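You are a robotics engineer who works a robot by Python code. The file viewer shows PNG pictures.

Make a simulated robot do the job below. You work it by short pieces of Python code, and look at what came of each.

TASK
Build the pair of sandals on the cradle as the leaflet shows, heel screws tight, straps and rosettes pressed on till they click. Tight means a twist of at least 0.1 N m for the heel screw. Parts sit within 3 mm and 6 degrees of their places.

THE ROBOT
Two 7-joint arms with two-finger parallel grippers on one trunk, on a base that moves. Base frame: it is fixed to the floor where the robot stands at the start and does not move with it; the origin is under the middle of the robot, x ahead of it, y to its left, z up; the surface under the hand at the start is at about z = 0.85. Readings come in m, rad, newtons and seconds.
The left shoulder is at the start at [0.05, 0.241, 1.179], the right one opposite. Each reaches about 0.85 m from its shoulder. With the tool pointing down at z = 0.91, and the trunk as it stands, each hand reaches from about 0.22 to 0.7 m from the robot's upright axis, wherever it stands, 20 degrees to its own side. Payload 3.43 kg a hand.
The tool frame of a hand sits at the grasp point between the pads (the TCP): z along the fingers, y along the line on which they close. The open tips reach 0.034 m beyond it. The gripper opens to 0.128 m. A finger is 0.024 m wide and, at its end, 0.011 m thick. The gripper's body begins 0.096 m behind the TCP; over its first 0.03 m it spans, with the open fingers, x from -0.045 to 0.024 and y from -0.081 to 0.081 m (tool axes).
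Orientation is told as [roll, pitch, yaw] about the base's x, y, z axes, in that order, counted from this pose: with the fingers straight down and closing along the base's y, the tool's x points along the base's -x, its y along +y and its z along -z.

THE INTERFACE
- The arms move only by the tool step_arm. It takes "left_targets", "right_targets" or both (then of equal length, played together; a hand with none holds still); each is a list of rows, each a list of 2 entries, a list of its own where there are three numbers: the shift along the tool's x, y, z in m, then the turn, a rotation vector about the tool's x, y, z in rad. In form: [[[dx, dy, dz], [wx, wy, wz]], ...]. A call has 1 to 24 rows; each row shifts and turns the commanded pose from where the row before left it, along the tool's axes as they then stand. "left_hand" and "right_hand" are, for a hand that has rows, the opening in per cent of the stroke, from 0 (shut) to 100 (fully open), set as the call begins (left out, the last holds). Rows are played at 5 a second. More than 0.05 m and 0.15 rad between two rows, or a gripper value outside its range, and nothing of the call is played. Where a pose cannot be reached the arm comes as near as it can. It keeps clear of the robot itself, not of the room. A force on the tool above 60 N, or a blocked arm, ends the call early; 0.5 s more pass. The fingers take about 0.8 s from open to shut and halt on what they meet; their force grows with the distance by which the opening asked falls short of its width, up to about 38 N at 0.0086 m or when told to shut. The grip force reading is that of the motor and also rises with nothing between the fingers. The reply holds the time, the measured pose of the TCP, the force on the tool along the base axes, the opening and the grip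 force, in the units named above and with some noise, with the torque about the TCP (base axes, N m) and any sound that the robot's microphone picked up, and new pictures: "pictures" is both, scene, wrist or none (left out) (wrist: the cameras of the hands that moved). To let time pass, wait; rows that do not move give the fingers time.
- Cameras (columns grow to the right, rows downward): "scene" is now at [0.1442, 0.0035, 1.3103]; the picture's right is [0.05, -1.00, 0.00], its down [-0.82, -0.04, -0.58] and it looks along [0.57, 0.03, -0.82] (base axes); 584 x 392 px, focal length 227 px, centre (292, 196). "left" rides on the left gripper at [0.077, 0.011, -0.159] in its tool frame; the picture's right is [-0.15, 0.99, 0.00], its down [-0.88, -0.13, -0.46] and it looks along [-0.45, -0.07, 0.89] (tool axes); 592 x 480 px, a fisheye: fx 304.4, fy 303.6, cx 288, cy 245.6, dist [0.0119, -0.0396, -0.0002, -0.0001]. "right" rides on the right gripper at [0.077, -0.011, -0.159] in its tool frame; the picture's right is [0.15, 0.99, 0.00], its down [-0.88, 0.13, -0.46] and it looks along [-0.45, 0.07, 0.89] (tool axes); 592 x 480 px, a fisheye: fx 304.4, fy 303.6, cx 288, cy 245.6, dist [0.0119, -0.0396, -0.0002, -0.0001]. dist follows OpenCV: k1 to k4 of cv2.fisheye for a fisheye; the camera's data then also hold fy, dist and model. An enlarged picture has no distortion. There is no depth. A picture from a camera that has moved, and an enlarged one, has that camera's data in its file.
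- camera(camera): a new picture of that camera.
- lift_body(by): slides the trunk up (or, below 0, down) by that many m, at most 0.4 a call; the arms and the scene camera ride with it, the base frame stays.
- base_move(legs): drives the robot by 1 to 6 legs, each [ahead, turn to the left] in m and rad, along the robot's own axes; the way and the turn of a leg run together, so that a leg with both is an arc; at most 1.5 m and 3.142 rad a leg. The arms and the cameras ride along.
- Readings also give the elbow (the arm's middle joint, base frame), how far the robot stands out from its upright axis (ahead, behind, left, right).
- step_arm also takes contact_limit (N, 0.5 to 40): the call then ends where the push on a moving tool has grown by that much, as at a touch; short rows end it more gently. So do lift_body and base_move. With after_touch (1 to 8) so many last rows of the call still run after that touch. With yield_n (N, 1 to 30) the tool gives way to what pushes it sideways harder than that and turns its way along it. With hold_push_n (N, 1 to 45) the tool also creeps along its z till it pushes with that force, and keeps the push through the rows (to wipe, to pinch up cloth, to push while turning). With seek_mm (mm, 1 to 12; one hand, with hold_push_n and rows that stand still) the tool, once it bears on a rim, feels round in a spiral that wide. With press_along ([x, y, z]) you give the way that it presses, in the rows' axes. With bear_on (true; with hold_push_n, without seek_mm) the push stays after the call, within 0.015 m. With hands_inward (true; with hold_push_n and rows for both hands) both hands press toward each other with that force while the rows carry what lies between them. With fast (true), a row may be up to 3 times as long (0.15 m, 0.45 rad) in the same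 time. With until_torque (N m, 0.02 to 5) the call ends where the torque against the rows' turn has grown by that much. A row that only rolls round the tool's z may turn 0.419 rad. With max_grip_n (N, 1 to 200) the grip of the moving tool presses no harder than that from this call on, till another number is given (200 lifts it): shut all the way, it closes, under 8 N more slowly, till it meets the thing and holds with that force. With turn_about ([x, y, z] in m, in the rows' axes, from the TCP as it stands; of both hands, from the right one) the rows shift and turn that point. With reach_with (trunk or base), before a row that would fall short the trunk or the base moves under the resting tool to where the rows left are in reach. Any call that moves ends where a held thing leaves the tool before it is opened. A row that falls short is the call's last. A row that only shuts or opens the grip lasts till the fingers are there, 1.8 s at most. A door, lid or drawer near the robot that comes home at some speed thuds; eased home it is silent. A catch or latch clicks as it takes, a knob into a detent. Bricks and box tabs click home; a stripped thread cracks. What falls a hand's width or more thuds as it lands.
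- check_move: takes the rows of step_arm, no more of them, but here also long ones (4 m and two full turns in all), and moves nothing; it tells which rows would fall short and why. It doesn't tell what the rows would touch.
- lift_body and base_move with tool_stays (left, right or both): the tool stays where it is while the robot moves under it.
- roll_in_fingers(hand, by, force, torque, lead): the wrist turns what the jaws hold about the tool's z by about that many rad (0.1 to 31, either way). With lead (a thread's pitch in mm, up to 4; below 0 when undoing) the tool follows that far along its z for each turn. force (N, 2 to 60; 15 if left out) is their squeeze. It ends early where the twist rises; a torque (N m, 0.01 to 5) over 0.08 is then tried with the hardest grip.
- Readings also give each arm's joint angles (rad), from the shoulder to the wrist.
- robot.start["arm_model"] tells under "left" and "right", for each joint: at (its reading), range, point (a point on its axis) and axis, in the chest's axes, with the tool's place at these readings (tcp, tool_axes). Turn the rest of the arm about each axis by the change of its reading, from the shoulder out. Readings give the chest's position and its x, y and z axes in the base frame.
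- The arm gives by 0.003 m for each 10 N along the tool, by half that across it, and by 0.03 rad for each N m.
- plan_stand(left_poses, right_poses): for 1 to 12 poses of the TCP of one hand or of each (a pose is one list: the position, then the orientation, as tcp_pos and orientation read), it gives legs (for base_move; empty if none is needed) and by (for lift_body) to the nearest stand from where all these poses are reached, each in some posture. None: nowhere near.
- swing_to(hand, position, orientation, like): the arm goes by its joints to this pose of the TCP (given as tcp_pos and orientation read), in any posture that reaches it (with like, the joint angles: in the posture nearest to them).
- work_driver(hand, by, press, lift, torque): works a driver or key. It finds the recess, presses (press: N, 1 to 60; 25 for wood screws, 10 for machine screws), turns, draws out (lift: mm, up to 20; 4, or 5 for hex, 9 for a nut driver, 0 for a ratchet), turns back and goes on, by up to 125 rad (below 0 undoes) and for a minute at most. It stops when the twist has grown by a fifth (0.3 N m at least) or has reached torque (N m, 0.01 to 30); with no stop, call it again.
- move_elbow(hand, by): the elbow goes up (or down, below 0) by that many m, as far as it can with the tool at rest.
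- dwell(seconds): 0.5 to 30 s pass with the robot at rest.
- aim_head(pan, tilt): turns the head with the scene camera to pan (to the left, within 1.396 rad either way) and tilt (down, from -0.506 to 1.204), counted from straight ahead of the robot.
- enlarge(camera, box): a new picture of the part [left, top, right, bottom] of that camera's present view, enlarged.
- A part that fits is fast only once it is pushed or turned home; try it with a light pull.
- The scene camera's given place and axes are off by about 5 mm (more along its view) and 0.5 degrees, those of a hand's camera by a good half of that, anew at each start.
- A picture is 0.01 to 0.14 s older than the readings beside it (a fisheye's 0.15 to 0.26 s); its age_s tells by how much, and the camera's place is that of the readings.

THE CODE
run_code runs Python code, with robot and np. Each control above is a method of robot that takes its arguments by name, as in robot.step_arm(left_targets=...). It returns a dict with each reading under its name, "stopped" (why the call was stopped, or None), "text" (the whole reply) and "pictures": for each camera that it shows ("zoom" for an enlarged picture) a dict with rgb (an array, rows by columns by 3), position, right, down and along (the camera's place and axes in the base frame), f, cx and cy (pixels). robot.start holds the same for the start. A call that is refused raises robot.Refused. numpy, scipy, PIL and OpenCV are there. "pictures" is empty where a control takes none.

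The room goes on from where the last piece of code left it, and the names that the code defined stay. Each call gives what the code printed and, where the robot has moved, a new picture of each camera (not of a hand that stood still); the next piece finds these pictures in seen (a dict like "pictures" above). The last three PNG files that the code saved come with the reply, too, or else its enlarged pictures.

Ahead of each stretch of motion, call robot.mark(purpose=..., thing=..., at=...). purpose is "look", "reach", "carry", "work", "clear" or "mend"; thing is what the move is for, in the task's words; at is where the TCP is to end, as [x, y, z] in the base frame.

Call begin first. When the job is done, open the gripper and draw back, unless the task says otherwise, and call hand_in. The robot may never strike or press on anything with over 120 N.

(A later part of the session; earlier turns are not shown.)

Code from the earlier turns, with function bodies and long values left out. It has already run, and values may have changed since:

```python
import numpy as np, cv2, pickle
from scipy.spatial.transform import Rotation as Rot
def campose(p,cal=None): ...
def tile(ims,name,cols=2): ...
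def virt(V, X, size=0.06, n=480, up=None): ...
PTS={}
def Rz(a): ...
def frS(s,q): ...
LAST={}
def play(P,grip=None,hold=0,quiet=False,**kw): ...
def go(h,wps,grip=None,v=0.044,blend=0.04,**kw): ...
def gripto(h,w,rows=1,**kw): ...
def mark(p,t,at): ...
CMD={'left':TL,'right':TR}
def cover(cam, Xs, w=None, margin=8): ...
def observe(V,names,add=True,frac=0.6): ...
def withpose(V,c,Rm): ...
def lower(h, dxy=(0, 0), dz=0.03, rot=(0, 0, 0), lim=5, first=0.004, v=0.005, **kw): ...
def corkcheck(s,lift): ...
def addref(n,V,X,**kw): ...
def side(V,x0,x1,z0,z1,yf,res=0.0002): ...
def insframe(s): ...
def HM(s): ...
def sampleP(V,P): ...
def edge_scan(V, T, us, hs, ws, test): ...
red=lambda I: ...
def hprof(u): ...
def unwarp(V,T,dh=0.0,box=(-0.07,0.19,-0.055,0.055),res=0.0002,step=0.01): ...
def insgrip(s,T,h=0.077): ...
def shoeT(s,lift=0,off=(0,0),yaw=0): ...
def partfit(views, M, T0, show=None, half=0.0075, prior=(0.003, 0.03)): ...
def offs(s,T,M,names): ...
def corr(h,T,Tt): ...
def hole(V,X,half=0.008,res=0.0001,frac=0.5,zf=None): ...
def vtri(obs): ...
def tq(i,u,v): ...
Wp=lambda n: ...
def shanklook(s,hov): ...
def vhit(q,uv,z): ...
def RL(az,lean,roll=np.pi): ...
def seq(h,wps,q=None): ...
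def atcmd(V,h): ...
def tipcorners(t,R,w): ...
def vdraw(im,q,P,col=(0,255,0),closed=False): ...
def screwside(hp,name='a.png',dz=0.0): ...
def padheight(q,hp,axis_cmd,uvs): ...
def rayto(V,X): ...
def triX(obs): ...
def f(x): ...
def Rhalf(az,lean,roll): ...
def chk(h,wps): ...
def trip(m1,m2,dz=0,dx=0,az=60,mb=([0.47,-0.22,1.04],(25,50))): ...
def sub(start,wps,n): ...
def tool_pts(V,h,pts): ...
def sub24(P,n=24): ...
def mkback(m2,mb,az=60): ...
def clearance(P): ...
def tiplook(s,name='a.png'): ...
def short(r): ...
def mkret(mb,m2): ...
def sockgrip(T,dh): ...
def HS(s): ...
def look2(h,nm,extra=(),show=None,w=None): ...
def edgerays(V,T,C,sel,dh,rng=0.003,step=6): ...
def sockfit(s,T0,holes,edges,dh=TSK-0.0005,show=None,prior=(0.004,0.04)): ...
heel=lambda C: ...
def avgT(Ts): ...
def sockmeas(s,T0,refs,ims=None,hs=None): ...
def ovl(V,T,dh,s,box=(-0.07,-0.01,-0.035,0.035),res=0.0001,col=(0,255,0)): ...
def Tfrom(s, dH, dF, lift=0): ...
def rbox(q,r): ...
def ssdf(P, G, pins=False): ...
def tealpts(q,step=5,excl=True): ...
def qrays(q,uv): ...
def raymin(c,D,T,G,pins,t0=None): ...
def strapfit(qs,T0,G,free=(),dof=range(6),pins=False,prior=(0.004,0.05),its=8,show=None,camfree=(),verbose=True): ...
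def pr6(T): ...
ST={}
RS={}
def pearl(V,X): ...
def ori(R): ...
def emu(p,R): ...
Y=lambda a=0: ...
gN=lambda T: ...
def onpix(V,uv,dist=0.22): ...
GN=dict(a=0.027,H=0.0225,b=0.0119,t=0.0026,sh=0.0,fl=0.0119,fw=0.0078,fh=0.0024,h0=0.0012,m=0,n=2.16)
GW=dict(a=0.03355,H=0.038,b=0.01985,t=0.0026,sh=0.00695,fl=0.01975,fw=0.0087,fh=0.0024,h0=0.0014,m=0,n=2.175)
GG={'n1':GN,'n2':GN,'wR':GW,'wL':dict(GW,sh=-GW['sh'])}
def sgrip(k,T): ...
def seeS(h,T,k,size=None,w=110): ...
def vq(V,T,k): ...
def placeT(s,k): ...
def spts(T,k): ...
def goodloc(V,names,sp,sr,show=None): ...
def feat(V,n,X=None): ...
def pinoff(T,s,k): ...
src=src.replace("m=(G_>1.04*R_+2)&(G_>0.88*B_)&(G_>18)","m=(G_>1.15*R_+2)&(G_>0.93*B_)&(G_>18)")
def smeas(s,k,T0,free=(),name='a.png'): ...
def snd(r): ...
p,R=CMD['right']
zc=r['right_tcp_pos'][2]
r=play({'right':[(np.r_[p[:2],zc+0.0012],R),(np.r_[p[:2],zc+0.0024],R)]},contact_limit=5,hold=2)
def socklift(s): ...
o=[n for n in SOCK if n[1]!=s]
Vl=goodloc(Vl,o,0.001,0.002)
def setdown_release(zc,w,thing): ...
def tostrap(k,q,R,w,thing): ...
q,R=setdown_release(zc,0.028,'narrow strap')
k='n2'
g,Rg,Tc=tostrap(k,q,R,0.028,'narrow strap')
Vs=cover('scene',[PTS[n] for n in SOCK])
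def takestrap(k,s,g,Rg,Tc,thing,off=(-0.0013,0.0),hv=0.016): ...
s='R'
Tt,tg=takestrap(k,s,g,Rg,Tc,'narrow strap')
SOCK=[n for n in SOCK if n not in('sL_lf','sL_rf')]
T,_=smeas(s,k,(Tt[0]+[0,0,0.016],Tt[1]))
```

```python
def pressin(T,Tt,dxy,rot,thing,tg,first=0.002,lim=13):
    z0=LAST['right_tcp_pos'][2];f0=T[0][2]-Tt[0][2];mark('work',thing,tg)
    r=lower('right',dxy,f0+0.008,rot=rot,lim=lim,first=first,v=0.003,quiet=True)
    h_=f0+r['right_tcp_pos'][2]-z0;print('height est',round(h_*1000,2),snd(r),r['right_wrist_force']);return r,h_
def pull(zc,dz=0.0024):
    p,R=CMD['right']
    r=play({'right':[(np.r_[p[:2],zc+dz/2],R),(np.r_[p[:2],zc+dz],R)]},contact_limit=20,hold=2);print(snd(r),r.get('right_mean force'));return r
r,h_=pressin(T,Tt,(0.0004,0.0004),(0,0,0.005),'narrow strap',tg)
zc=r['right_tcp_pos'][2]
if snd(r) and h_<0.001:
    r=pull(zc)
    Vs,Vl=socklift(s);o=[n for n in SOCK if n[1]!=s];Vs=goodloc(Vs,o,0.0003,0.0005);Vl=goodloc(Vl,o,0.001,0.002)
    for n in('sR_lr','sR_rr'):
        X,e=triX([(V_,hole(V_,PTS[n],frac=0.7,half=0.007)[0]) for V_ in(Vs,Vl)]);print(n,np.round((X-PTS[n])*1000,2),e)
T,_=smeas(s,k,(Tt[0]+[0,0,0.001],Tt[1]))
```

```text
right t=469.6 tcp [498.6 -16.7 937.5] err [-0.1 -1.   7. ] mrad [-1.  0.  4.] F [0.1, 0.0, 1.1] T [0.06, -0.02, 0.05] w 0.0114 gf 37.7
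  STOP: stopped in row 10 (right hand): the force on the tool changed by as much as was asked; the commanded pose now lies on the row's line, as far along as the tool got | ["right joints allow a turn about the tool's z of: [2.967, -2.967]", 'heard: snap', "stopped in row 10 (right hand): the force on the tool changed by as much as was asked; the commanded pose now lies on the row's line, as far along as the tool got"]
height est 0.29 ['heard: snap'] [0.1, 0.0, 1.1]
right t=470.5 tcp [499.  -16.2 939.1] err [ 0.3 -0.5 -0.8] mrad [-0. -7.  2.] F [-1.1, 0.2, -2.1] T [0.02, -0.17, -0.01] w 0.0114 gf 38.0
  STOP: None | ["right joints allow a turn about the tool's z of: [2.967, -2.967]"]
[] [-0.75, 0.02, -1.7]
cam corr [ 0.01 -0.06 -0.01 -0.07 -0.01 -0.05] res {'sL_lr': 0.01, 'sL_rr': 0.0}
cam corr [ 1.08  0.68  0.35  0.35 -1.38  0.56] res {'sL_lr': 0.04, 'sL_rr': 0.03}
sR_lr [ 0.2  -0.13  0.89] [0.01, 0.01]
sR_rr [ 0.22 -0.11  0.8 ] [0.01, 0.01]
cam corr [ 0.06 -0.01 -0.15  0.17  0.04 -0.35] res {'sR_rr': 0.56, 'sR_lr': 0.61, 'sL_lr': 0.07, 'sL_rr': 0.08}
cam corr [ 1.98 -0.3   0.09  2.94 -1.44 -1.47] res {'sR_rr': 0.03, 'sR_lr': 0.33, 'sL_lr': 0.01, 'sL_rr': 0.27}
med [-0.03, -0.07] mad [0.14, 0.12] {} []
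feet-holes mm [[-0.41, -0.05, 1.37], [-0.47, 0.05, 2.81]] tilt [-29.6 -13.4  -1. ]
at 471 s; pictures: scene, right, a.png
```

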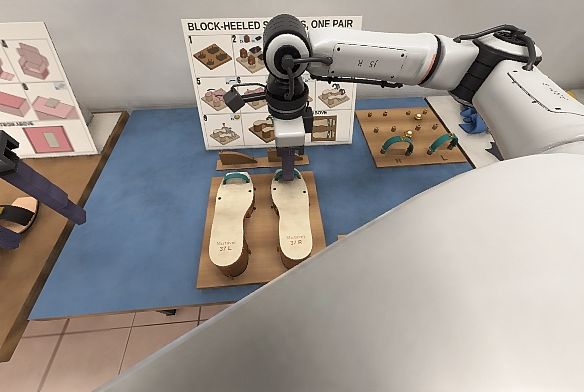

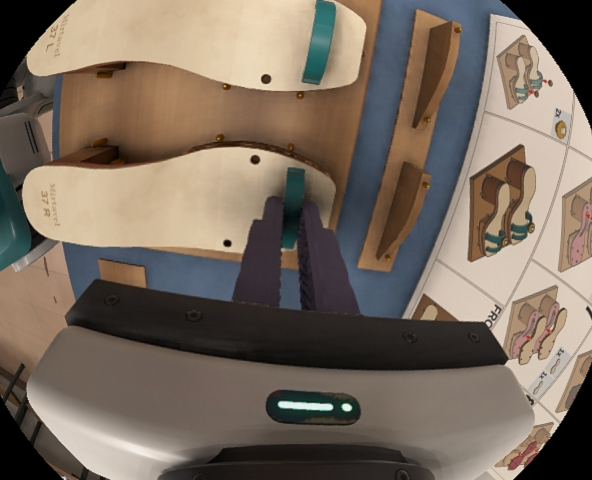

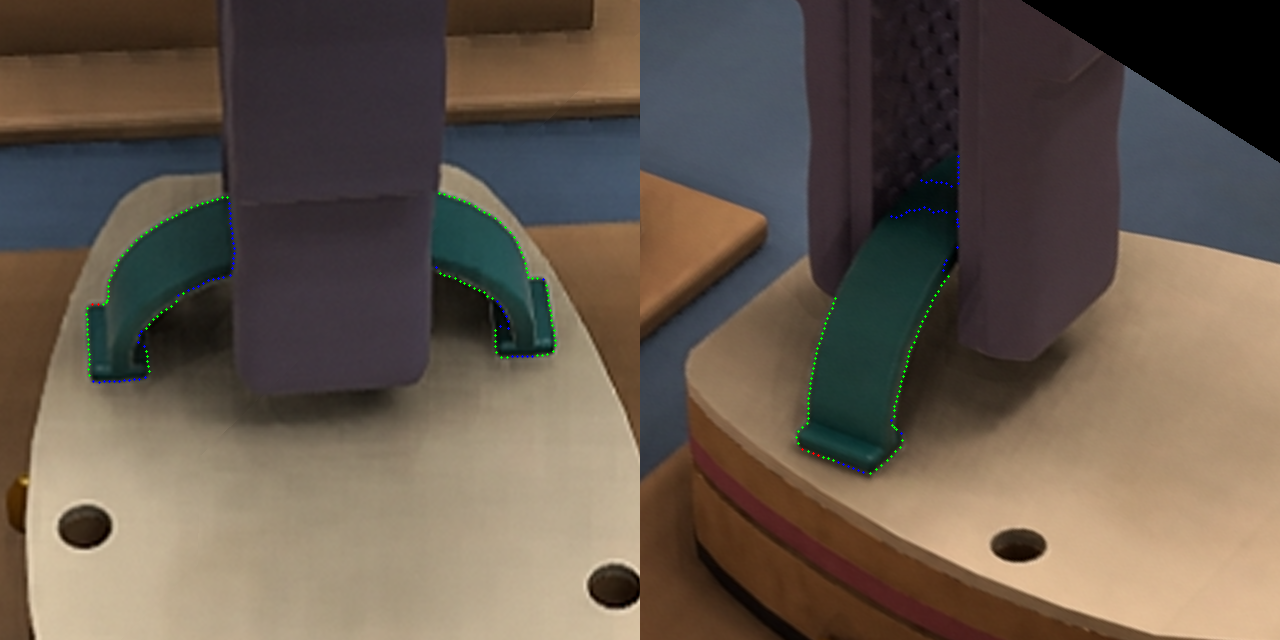

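```python
q,R=setdown_release(zc,0.028,'narrow strap')
k='wR';g,Rg,Tc=tostrap(k,q,R,0.036,'wide strap R')
SOCK=[n for n in SOCK if n[-1]!='f']
Vs=cover('scene',[PTS[n] for n in SOCK]+spts(placeT('R','n1'),'n1')+spts(placeT('L','n1'),'n1'));out,_=observe(Vs,SOCK)
Vl=goodloc(cover('left',[PTS[n] for n in SOCK]+spts(placeT('R','n1'),'n1')+spts(placeT('L','n1'),'n1'),w=80),SOCK,0.001,0.002);Vs=goodloc(Vs,SOCK,0.0003,0.0005);ims=[]
for s_ in 'LR':
    Tn=placeT(s_,'n1');T,_=strapfit([virt(V_,Tn[0]+[0,0,0.008],0.085,560,up=[0,0,1]) for V_ in(Vs,Vl)],Tn,GN,show=ims,its=10);pinoff(T,s_,'n1')
tile(ims,'b.png')
```

```text
right t=474.7 tcp [ 573.  -333.9  954.7] err [-0.6 -3.1 -1.3] mrad [-1.  0.  2.] F [0.0, -0.1, 0.3] T [-0.02, 0.01, -0.02] w 0.0365 gf 0.1
  STOP: None | ["right joints allow a turn about the tool's z of: [3.665, -2.269]"]
med [-0.04] mad [0.07] {} []
in cmd frame [-0.5   2.07 -0.1 ] [  0.    0.  -65.8] [  0.    0.  -68.7]
sR_rr [0.26 0.02]; sR_lr [ 0.26 -0.  ]; sL_lr [0.01 0.11]; sL_rr [0.01 0.1 ]; 
cam corr [ 1.22  0.96  0.63  0.42 -1.38 -0.64] res {'sR_rr': 0.04, 'sR_lr': 0.09, 'sL_lr': 0.02, 'sL_rr': 0.09}
cam corr [-0.02 -0.02 -0.09  0.18  0.09 -0.39] res {'sR_rr': 0.07, 'sR_lr': 0.1, 'sL_lr': 0.07, 'sL_rr': 0.09}
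med [0.02, 0.02] mad [0.06, 0.1] {} []
feet-holes mm [[0.05, -0.16, 0.55], [-0.25, -0.09, 0.62]] tilt [-2.8  0.2 -5.5]
med [0.02, -0.03] mad [0.05, 0.08] {} []
feet-holes mm [[-0.0, -0.1, 0.33], [0.32, -0.04, 0.46]] tilt [-4.5  1.2  5.9]
at 475 s; pictures: scene, right, a.png, b.png
```

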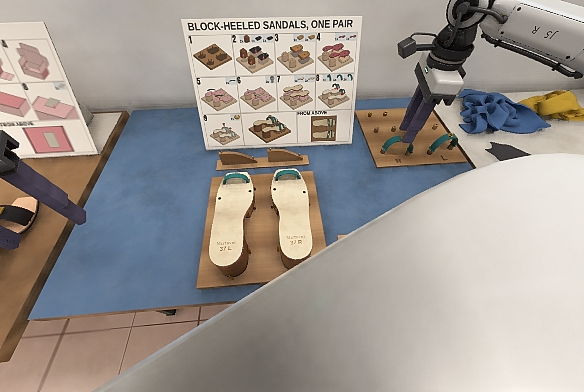

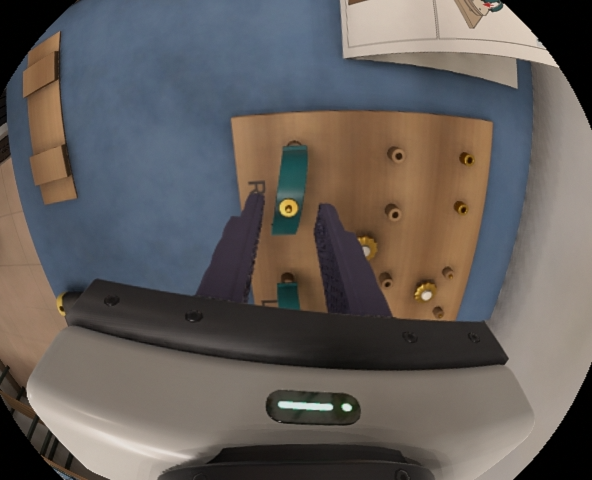

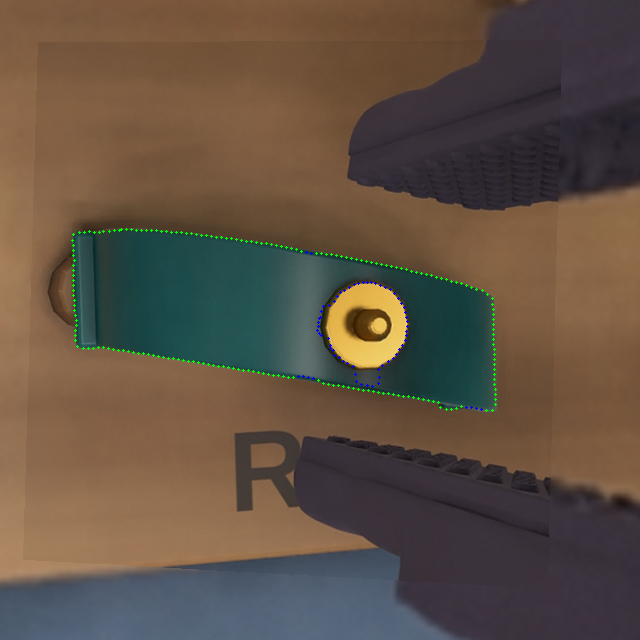

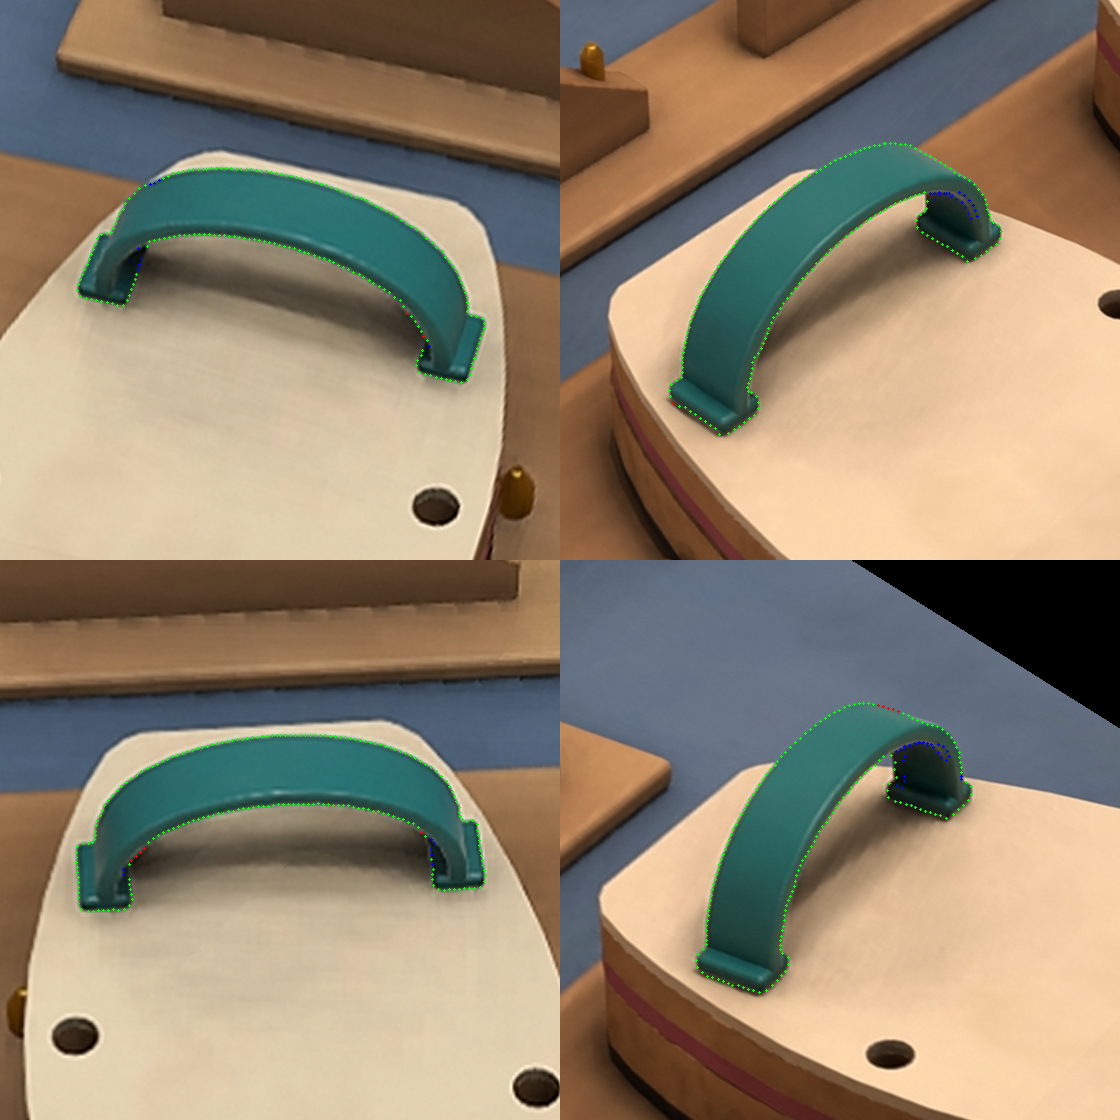

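```python
Vs0=cover('scene',[PTS[n] for n in SOCK])
for n in SOCK:
    X=hole(Vs0,PTS[n],frac=0.7,half=0.007)[0];PTS[n]=X-[0.00012,0,0]
GW.update(pr=0.0026,pl=0.0118,pt=0.0015,ps=0.5);GG['wL']=dict(GW,sh=-GW['sh'])
Tc2=(ST[k][0][0]+[-0.0005,0.001,0],Tc[1])
s='R';Tt,tg=takestrap(k,s,g+[0,0,0.001],Rg,Tc2,'wide strap R',off=(-0.0008,0.0006),hv=0.017)
T,G_=smeas(s,k,(Tt[0]+[0,0,0.016],Tt[1]),free=('pr','pl'))
```

```text
right t=476.9 tcp [ 574.4 -330.8  933.9] err [ 1.3 -1.   0.4] mrad [-1.  0.  2.] F [-0.4, 0.1, -0.7] T [0.01, 0.01, -0.02] w 0.0188 gf 38.0
  STOP: None | ["right joints allow a turn about the tool's z of: [3.665, -2.269]"]
right t=481.0 tcp [462.4 -15.5 971.3] err [-0.5 -1.  -1.4] mrad [-1. -1. -1.] F [0.2, 1.1, -0.1] T [0.0, 0.04, 0.0] w 0.0188 gf 38.5
  STOP: None | ["right joints allow a turn about the tool's z of: [2.618, -3.316]"]
cam corr [-0.04  0.04 -0.01  0.05  0.06  0.03] res {'sL_lr': 0.01, 'sL_rr': 0.01}
cam corr [ 1.09  1.07  0.63  0.03 -1.2  -0.2 ] res {'sR_rr': 0.06, 'sR_lr': 0.07, 'sL_lr': 0.04, 'sL_rr': 0.01}
med [0.02, 0.04] mad [0.22, 0.79] {'pr': np.float64(2.49), 'pl': np.float64(11.82)} []
feet-holes mm [[-0.52, -1.16, 17.85], [-1.76, -0.82, 17.79]] tilt [ -0.    3.6 -18.8]
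at 481 s; pictures: scene, right, a.png
```

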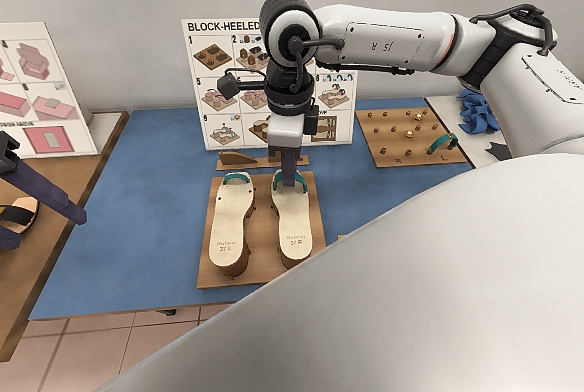

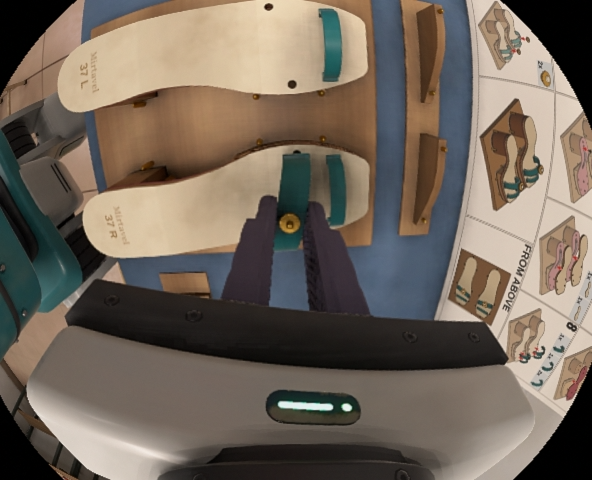

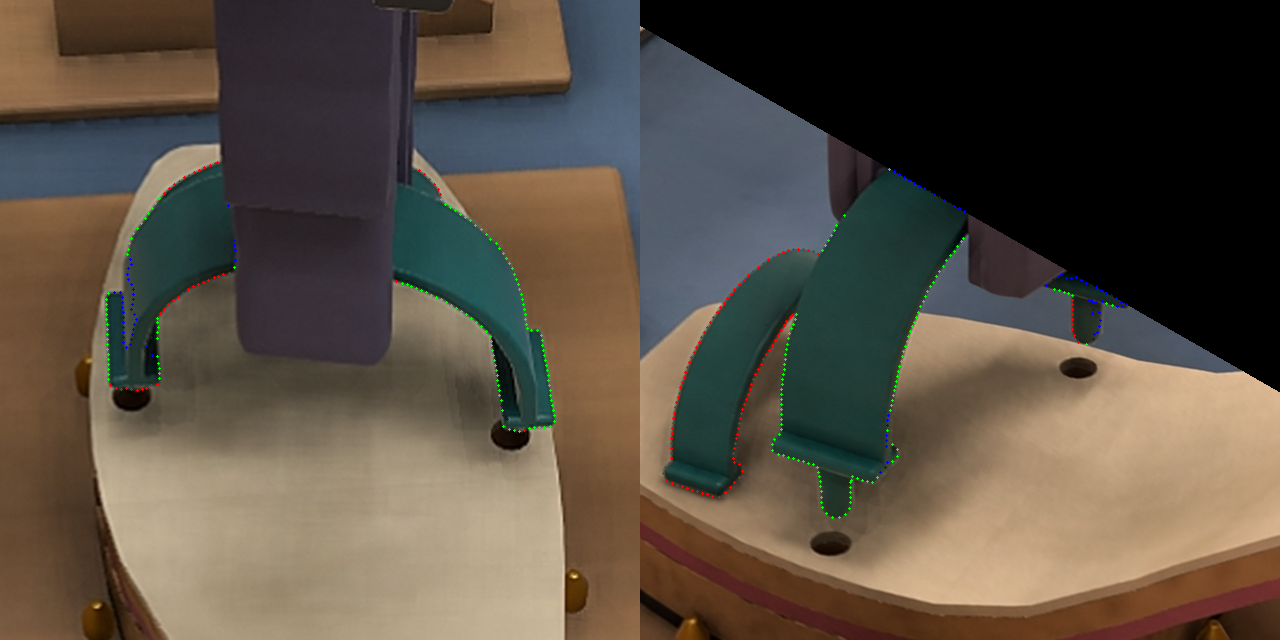

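```python
src=src.replace("if excl and co[2]>1.08*co[1] and co[0]>0.98*co[1]: continue","if excl and ((co[2]>0.97*co[1] and co[0]>0.98*co[1]) or co.max()<6 or co[1]>0.97*co[0]>0.9*co[2]): continue")
src=src.replace("G=dict(G);UV=[tealpts(q) for q in qs];","G=dict(G);UV=[dropk(q,tealpts(q)) for q in qs];")
src+='''
def dropk(q,uv):
    for T,G in KNOWN:
        c,D=qrays(q,uv);e=raymin(c,D,T,G,False,raymin(c,D,T,G,False));uv=uv[np.abs(e)>0.0005]
    return uv
'''
exec(src);KNOWN=[((placeT(s_,'n1')[0]+[0,0,0.0005],placeT(s_,'n1')[1]),GN) for s_ in 'LR']
GW.update(pr=0.0025);GG['wL']=dict(GW,sh=-GW['sh'])
T0=(Tt[0]+[-0.0005,-0.001,0.0175],Tt[1])
Vs=cover('scene',spts(T0,k));Vs=goodloc(Vs+cover('scene',[PTS[n] for n in SOCK])[1:],SOCK,0.0003,0.0005)
Vl=goodloc(cover('left',spts(T0,k)+[PTS[n] for n in SOCK],w=80),SOCK,0.001,0.002);ims=[]
qs=[virt(V_,T0[0]+[0,0,0.008],0.1,700,up=[0,0,1]) for V_ in(Vs,Vl)]
T,G_=strapfit(qs,T0,GG[k],pins=True,show=ims,its=12,prior=(0.004,0.01));pinoff(T,s,k)
T,G_=strapfit(qs,T,GG[k],pins=True,its=12,prior=(0.004,0.02));pinoff(T,s,k)
tile(ims,'a.png')
```

```text
cam corr [-0.03  0.05 -0.02  0.04  0.05  0.05] res {'sL_lr': 0.01, 'sL_rr': 0.01}
cam corr [ 1.08  0.77  0.5   0.48 -1.54 -0.09] res {'sR_lr': 0.02, 'sL_lr': 0.05, 'sL_rr': 0.03}
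med [0.05, -0.05] mad [0.13, 0.1] {} []
feet-holes mm [[-0.54, -1.12, 17.74], [-1.85, -0.76, 17.74]] tilt [ -0.6   5.1 -19.7]
med [0.05, -0.05] mad [0.13, 0.09] {} []
feet-holes mm [[-0.54, -1.13, 17.73], [-1.85, -0.77, 17.73]] tilt [ -0.5   5.4 -19.8]
at 481 s; pictures: a.png
```

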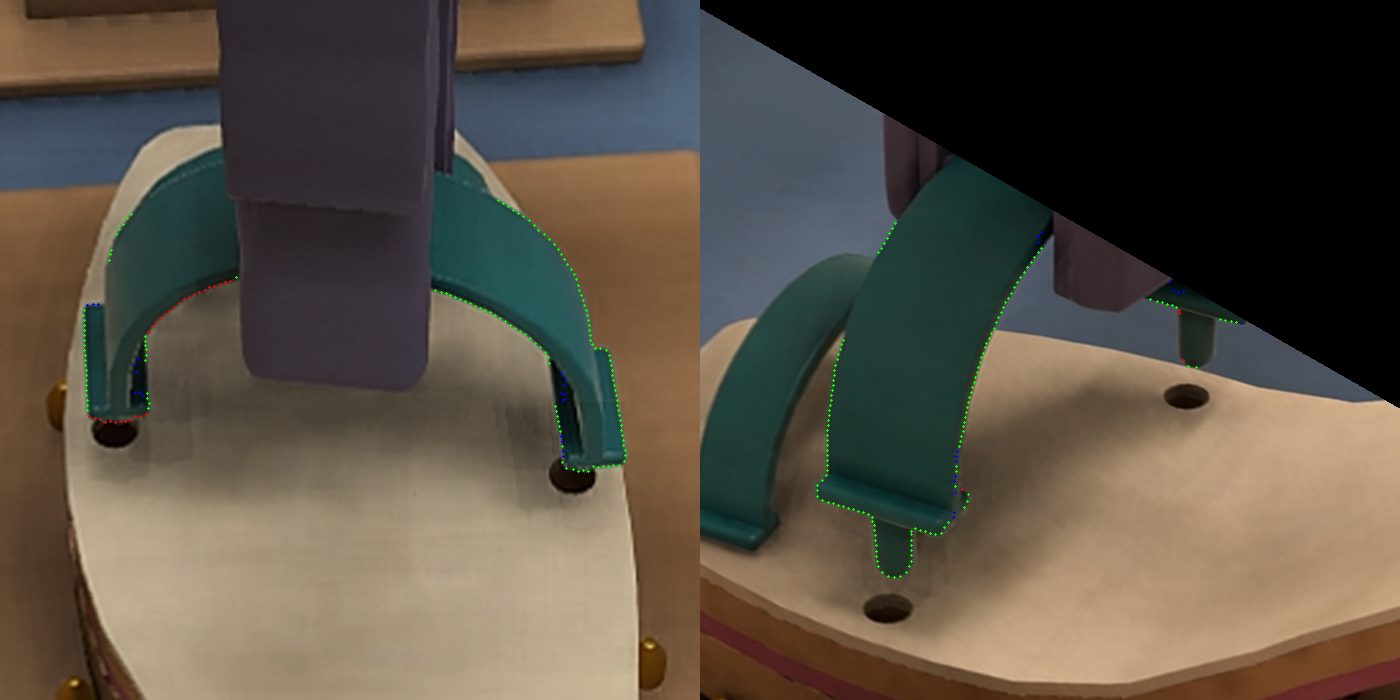

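```python
Vr=cover('right',spts(T0,k)+spts(KNOWN[1][0],'n1')+spts(KNOWN[0][0],'n1')+[PTS['sL_lr'],PTS['sL_rr']],w=100)
Vr=goodloc(Vr,['sL_lr','sL_rr'],0.001,0.002);ims=[]
KN=KNOWN;KNOWN=[]
for Tn,G_ in KN:
    Tx,_=strapfit([virt(Vr,Tn[0]+[0,0,0.008],0.075,500)],Tn,GN,dof=(0,1,2,5),show=ims);print(np.round((Tx[0]-Tn[0])*1000,2),np.round(Rot.from_matrix(Tx[1]@Tn[1].T).as_rotvec()*1000,1))
KNOWN=KN
qr=virt(Vr,T0[0]+[0,0,0.012],0.1,500)
Tx,_=strapfit([qr],T0,GG[k],dof=(0,1,2,5),show=ims);pinoff(Tx,s,k)
Tx,_=strapfit([qr,qs[0]],T0,GG[k],pins=True,its=12,prior=(0.004,0.01));pinoff(Tx,s,k)
Tx,_=strapfit([qr,qs[0],qs[1]],T0,GG[k],pins=True,its=12,prior=(0.004,0.01));pinoff(Tx,s,k)
tile(ims,'a.png',3)
```

```text
med [-0.08] mad [0.09] {} []
[-4.41 -0.1   1.57] [ 0.   0.  -2.7]
med [-0.01] mad [0.14] {} []
[-4.26  0.15  1.58] [ 0.   0.  10.3]
med [0.06] mad [1.26] {} []
feet-holes mm [[-5.34, -0.75, 17.08], [-5.18, -0.8, 16.95]] tilt [0.  0.  2.4]
med [-0.06, -0.08] mad [1.29, 0.12] {} []
feet-holes mm [[-5.35, 0.03, 22.38], [-5.01, -0.07, 22.09]] tilt [ 2.3 -0.5  5.2]
med [4.66, 0.03, -0.06] mad [4.66, 0.14, 0.1] {} []
feet-holes mm [[-0.56, -1.09, 17.77], [-1.85, -0.73, 17.78]] tilt [ -0.7   4.7 -19.6]
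at 481 s; pictures: a.png
```

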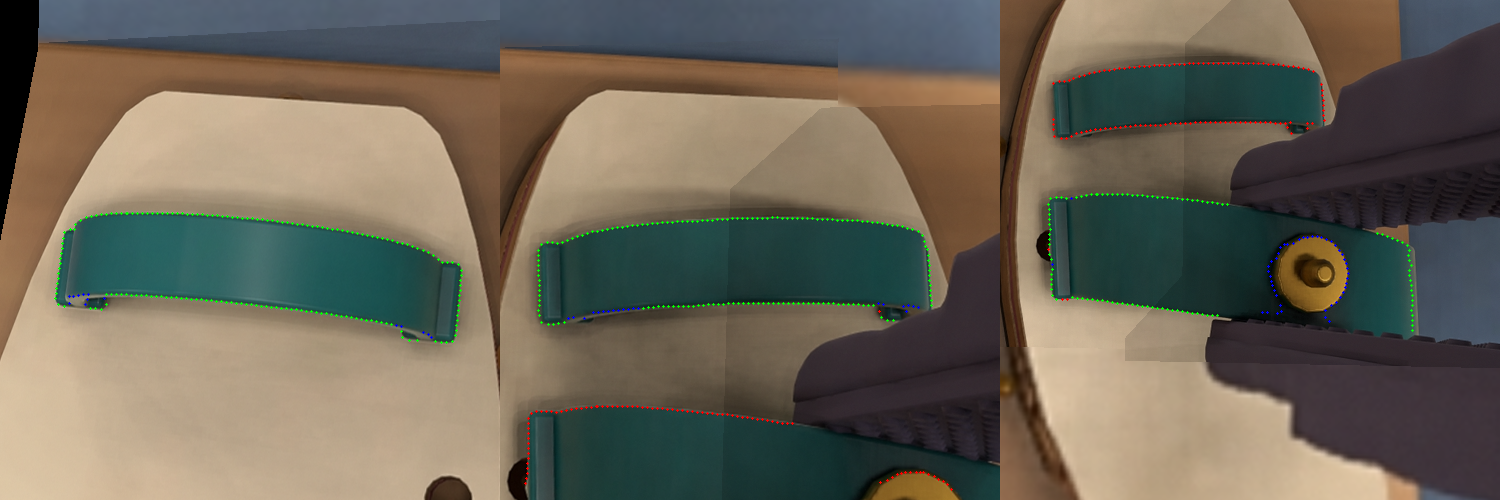

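```python
p,R=CMD['right'];r=go('right',[(p+[0.0009,0.0008,-0.003],Rz(0.004)@R)],v=0.006,contact_limit=4,hold=2)
T,_=smeas(s,k,(Tt[0]+[0,0,0.014],Tt[1]))
def relfit(s,k,T0,ref):
    # the held strap against the seated front strap, in the holding hand's camera
    global KNOWN
    Vr=atcmd(cover('right',spts(T0,k)+spts(ref,'n1'),w=100),'right');KN=KNOWN;KNOWN=[]
    Tx,_=strapfit([virt(Vr,ref[0]+[0,0,0.008],0.075,500)],ref,GN,dof=(0,1,2,5),verbose=False);KNOWN=KN
    c,Rm=campose(Vr[0]);Vr=withpose(Vr,c-(Tx[0]-ref[0]),Rm)
    Ty,_=strapfit([virt(Vr,T0[0]+[0,0,0.012],0.1,500)],T0,GG[k],dof=(0,1,2,5),verbose=False);print('hand cam: ref shift',np.round((Tx[0]-ref[0])*1000,2),'yaw',np.round(Rot.from_matrix(Tx[1]@ref[1].T).as_rotvec()[2]*1000,1));pinoff(Ty,s,k);return Ty
Ty=relfit(s,k,(Tt[0]+[0,0,0.014],Tt[1]),KNOWN[1][0])
```

```text
right t=482.0 tcp [464.2 -14.5 969.4] err [ 0.4 -0.8 -0.3] mrad [-1. -1. -5.] F [-1.1, 0.8, -0.2] T [0.01, 0.01, 0.0] w 0.0188 gf 38.1
  STOP: None | ["right joints allow a turn about the tool's z of: [2.618, -3.316]"]
cam corr [-0.01 -0.01  0.   -0.01  0.01 -0.02] res {'sL_lr': 0.01, 'sL_rr': 0.01}
cam corr [ 1.03  0.66  0.26  0.32 -1.28  0.95] res {'sL_lr': 0.02, 'sL_rr': 0.01}
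med [0.04, -0.11] mad [0.1, 0.13] {} []
feet-holes mm [[1.1, 0.2, 14.56], [0.87, 0.25, 14.39]] tilt [ 1.6  3.7 -3.4]
hand cam: ref shift [-0.86  0.78 -0.61] yaw 11.4
feet-holes mm [[0.67, 0.27, 15.16], [0.98, 0.17, 15.04]] tilt [0.  0.  4.7]
at 482 s; pictures: scene, a.png
```

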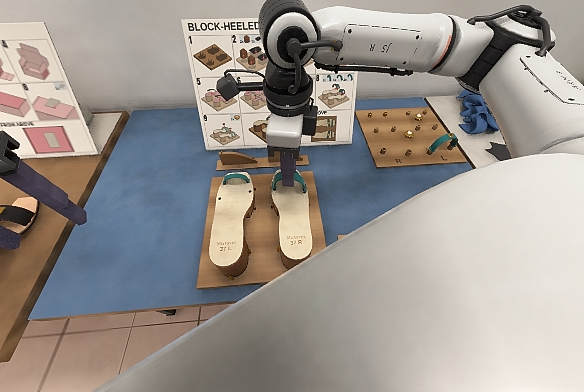

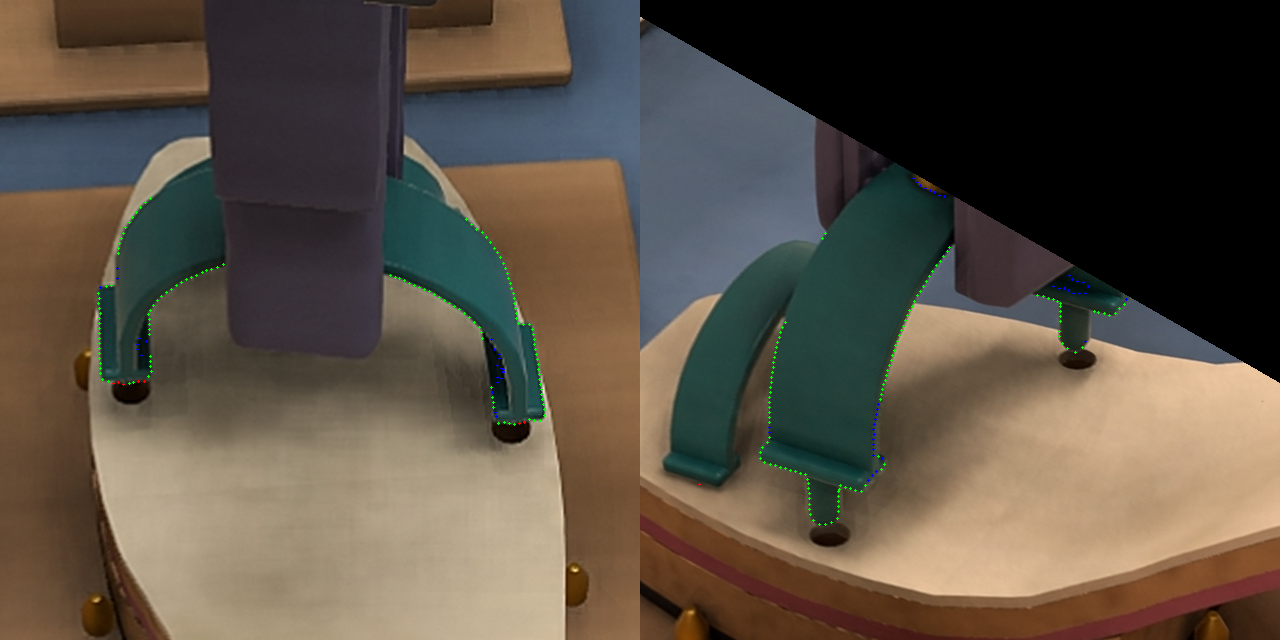

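```python
r,h_=pressin(T,Tt,(-0.0005,0.0),(0,0,0),'wide strap R',tg,first=0.0015,lim=15)
zc=r['right_tcp_pos'][2]
def liftcheck(s):
    Tn=KNOWN[0 if s=='L' else 1][0];To=KNOWN[1 if s=='L' else 0][0]
    Vs=cover('scene',spts(Tn,'n1')+spts(To,'n1'));Vl=cover('left',spts(Tn,'n1')+spts(To,'n1')+[frS(s,[0.18,0,0.02])],w=80)
    tile([virt(Vs,frS(s,[0.13,0,0.04]),0.12,640,up=[0,0,1]),virt(Vl,frS(s,[0.135,0,0.025]),0.12,640,up=[0,0,1])],'b.png');return Vl
if snd(r) and h_<0.0012:
    Va=liftcheck(s);r=pull(zc);Vb=liftcheck(s)
    a=virt(Va,frS(s,[0.15,0.025,0.02]),0.07,640,up=[0,0,1])['rgb'];b=virt(withpose(Vb,*campose(Va[0])),frS(s,[0.15,0.025,0.02]),0.07,640,up=[0,0,1])['rgb'];tile([a,b],'a.png')
```

```text
right t=484.5 tcp [463.7 -15.5 955.2] err [ 0.4 -1.8  8. ] mrad [-3. -1.  0.] F [-3.4, 0.4, 1.3] T [0.0, -0.12, -0.01] w 0.0188 gf 38.6
  STOP: stopped in row 9 (right hand): the force on the tool changed by as much as was asked; the commanded pose now lies on the row's line, as far along as the tool got | ["right joints allow a turn about the tool's z of: [2.618, -3.316]", 'heard: snap', "stopped in row 9 (right hand): the force on the tool changed by as much as was asked; the commanded pose now lies on the row's line, as far along as the tool got"]
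height est 0.27 ['heard: snap'] [-3.4, 0.4, 1.3]
right t=485.4 tcp [463.7 -15.8 955.4] err [ 0.4 -2.1 -2.2] mrad [-1. -2. -4.] F [-2.7, -0.1, -3.6] T [-0.01, -0.12, -0.02] w 0.0188 gf 37.7
  STOP: None | ["right joints allow a turn about the tool's z of: [2.618, -3.316]"]
[] [-2.4, 0.53, -3.94]
at 485 s; pictures: scene, right, b.png, a.png
```

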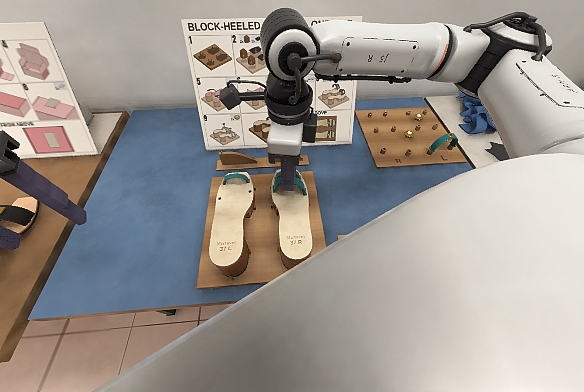

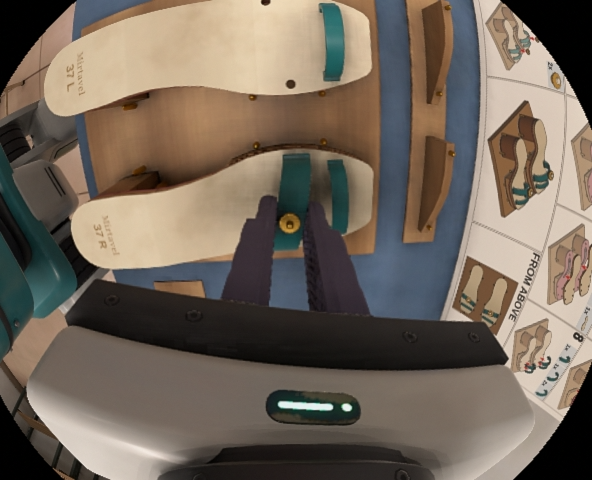

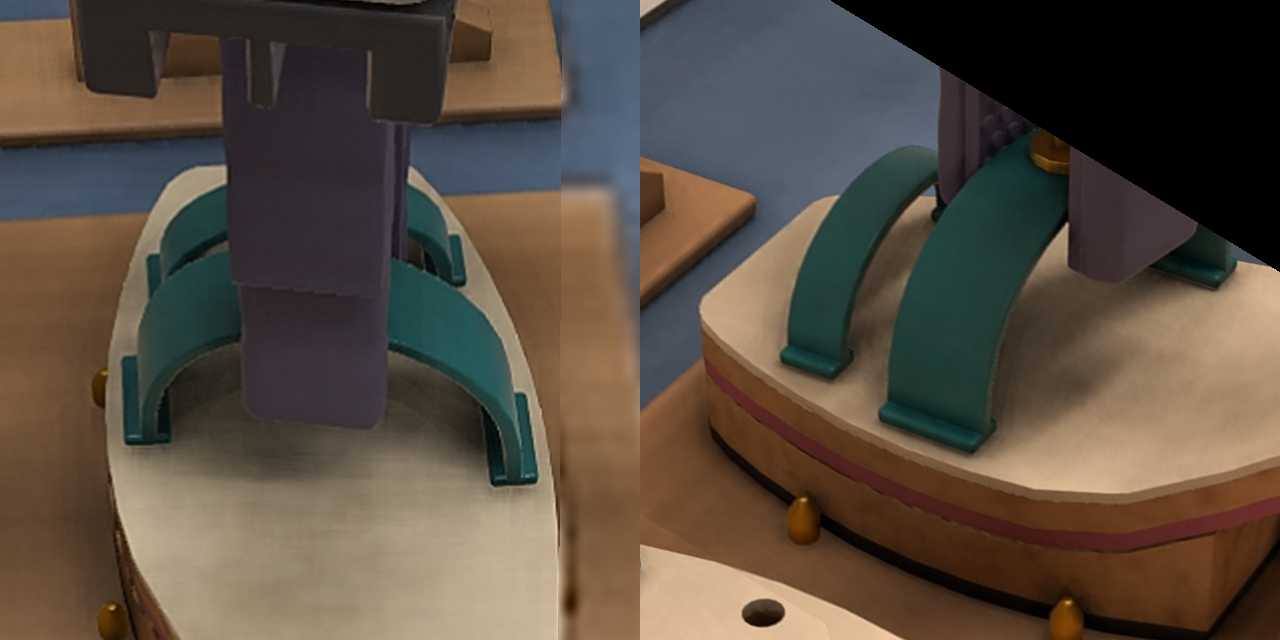

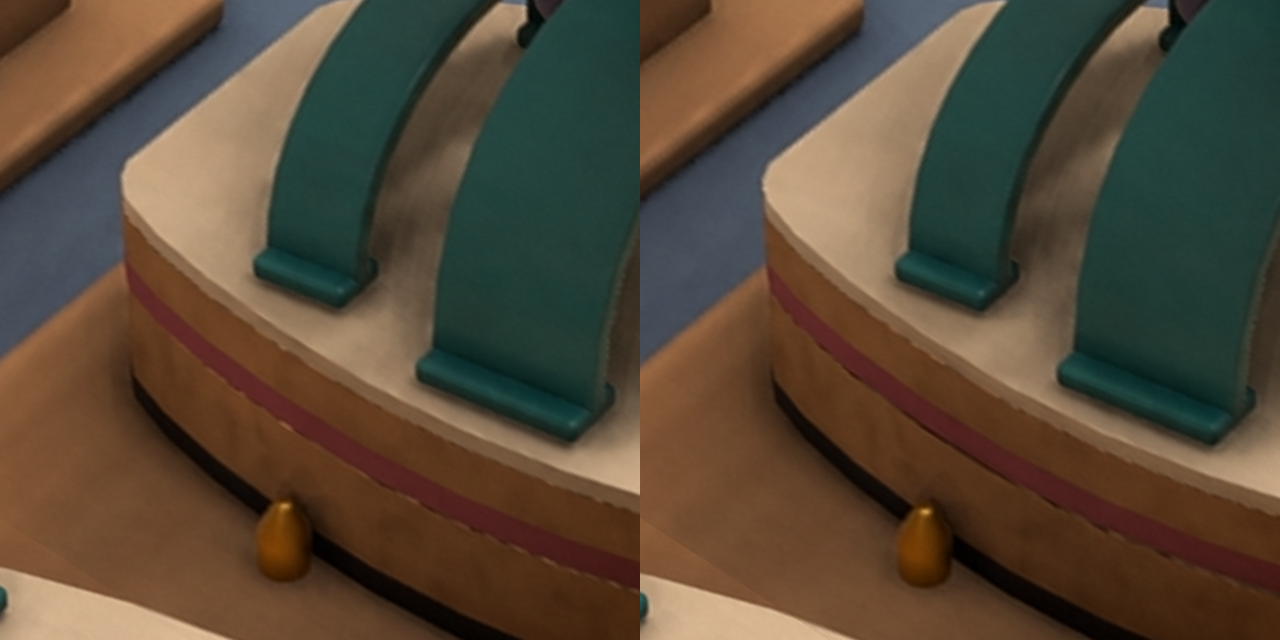

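```python
q,R=setdown_release(zc,0.031,'wide strap R')
k='wL';g,Rg,Tc=tostrap(k,q,R,0.036,'wide strap L')
SOCK=['sL_lr','sL_rr']
Tn=placeT('R','wR')
Vs=cover('scene',[PTS[n] for n in SOCK]+spts(Tn,'wR')+[Tn[0]+[0,0,0.05]]);out,_=observe(Vs,SOCK)
Vl=cover('left',[PTS[n] for n in SOCK]+spts(Tn,'wR'),w=80)
tile([virt(Vs,Tn[0]+[0,0,0.02],0.11,640,up=[0,0,1]),virt(Vl,Tn[0]+[0,0,0.015],0.11,640,up=[0,0,1])],'b.png')
```

```text
right t=490.7 tcp [ 566.1 -462.2  957. ] err [ 0.9 -1.7  1.1] mrad [ 0.  4. -2.] F [-0.3, 0.1, -0.2] T [0.04, -0.02, 0.01] w 0.036 gf 0.0
  STOP: None | ["right joints allow a turn about the tool's z of: [4.538, -1.396]"]
med [-0.02] mad [0.05] {} []
in cmd frame [-0.78  1.47 -1.74] [  0.    0.  -62.6] [  0.    0.  -63.6]
sL_lr [ 0.11 -0.  ]; sL_rr [ 0.13 -0.01];
at 491 s; pictures: scene, right, a.png, b.png
```

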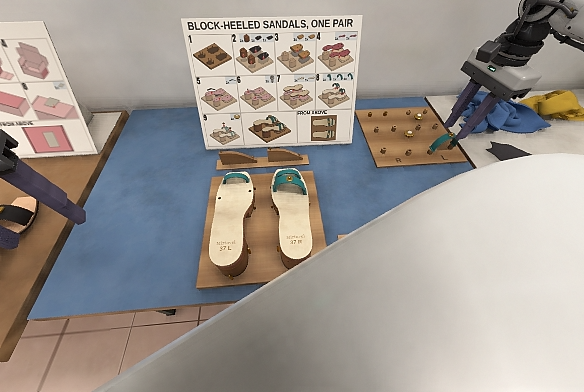

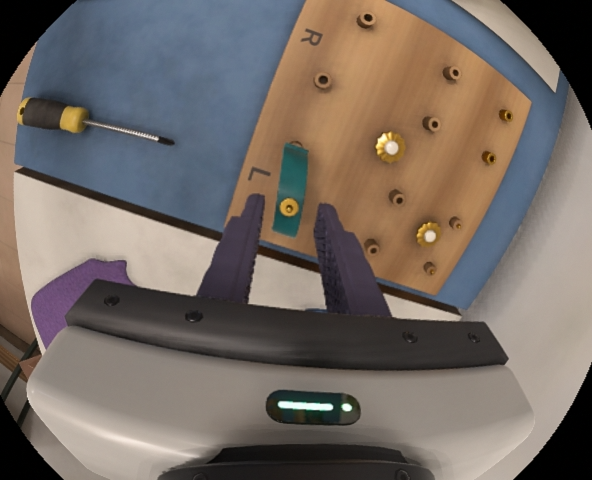

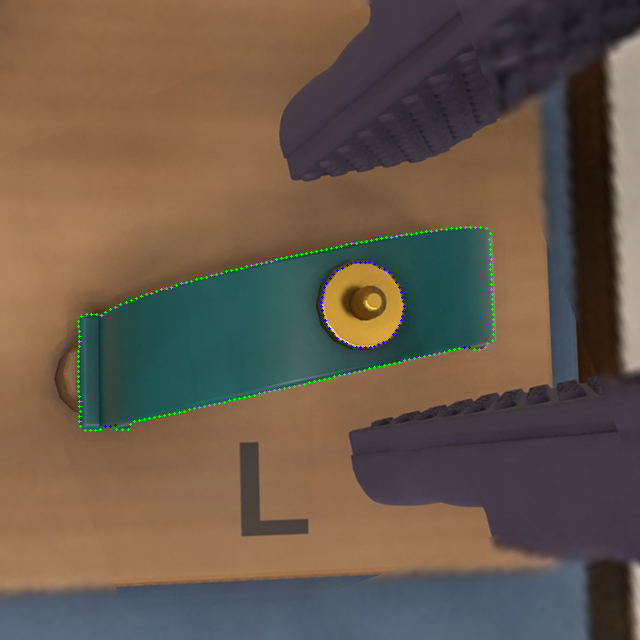

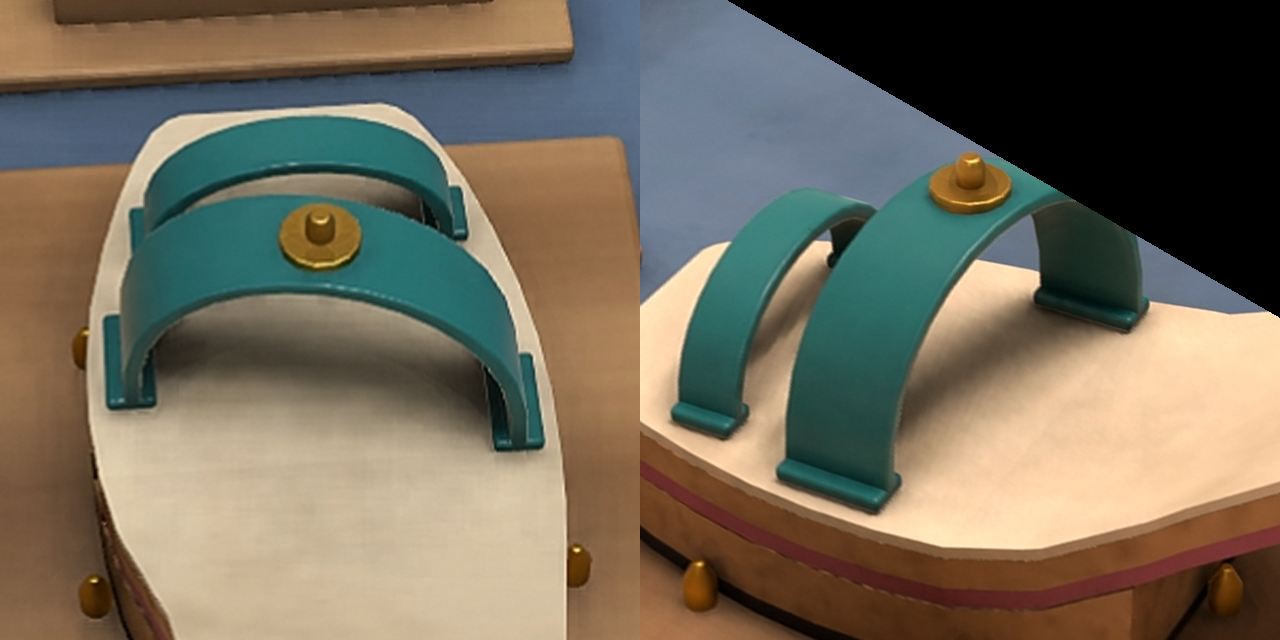

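```python
VR10=cover('right',[RS[r_]+[a,b,0] for r_ in RS for a in(-0.016,0.016) for b in(-0.016,0.016)]+[[0.669,-0.31,0.871],[0.666,-0.364,0.871],[0.661,-0.44,0.871],[0.658,-0.494,0.871]],w=90)
def takestrap(k,s,g,Rg,Tc,thing,off=(-0.0013,0.0),hv=0.016):
    e=Tc[0]-ST[k][0][0];g2=g+[e[0],e[1],-0.0015]
    Tt=placeT(s,k);tg,Rt=sgrip(k,Tt);h_=tg+[off[0],off[1],hv]
    wps=[(g2+[-0.005,0,0.085],Rg,0.035),(np.array([0.53,-0.2,1.045]),Rg,0.1),(np.r_[h_[:2],1.045],Rt,0.035),(h_,Rt)]
    t=chk('right',[(g2,Rg)]+wps);assert t.startswith('every'),t
    r=go('right',[(g2,Rg)],v=0.014,contact_limit=8,quiet=True);assert not r['stopped'],r['text']
    r=gripto('right',0.0,max_grip_n=200);assert abs(r['right_grip_width']-GG[k]['b'])<0.002
    mark('carry',thing,tg)
    r=go('right',[(g2+[0,0,0.02],Rg)],v=0.012,contact_limit=10,quiet=True);assert not r['stopped'],r['text']
    r=go('right',wps,hold=2);return Tt,tg
Tc2=(ST[k][0][0]+[-0.0009,0.0008,0],Tc[1])
s='L';Tt,tg=takestrap(k,s,g+[0,0,0.0005],Rg,Tc2,'wide strap L',off=(-0.0008,0.0006),hv=0.017)
T,G_=smeas(s,k,(Tt[0]+[0,0,0.017],Tt[1]))
Ty=relfit(s,k,(Tt[0]+[0,0,0.017],Tt[1]),KNOWN[0][0])
```

```text
right t=492.9 tcp [ 565.8 -460.2  933.9] err [ 1.5 -0.5  1. ] mrad [ 0.  6. -2.] F [0.0, -0.1, 0.2] T [-0.03, 0.01, 0.01] w 0.0191 gf 37.4
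  STOP: None | ["right joints allow a turn about the tool's z of: [4.538, -1.396]"]
right t=498.3 tcp [469.8 108.7 971.7] err [-0.1  0.3 -0.8] mrad [1. 5. 1.] F [0.6, -0.2, -0.3] T [-0.03, 0.02, 0.02] w 0.0191 gf 37.7
  STOP: None | ["right joints allow a turn about the tool's z of: [2.967, -2.967]"]
med [-0.1, 1.86] mad [0.15, 1.86] {} []
feet-holes mm [[-2.63, -0.09, 18.69], [-1.33, 0.11, 19.63]] tilt [-14.1  -5.5  19.3]
hand cam: ref shift [-1.07  0.15  1.33] yaw -7.7
feet-holes mm [[0.36, 0.52, 17.06], [0.12, 0.48, 16.99]] tilt [ 0.   0.  -3.5]
at 498 s; pictures: scene, right, a.png
```

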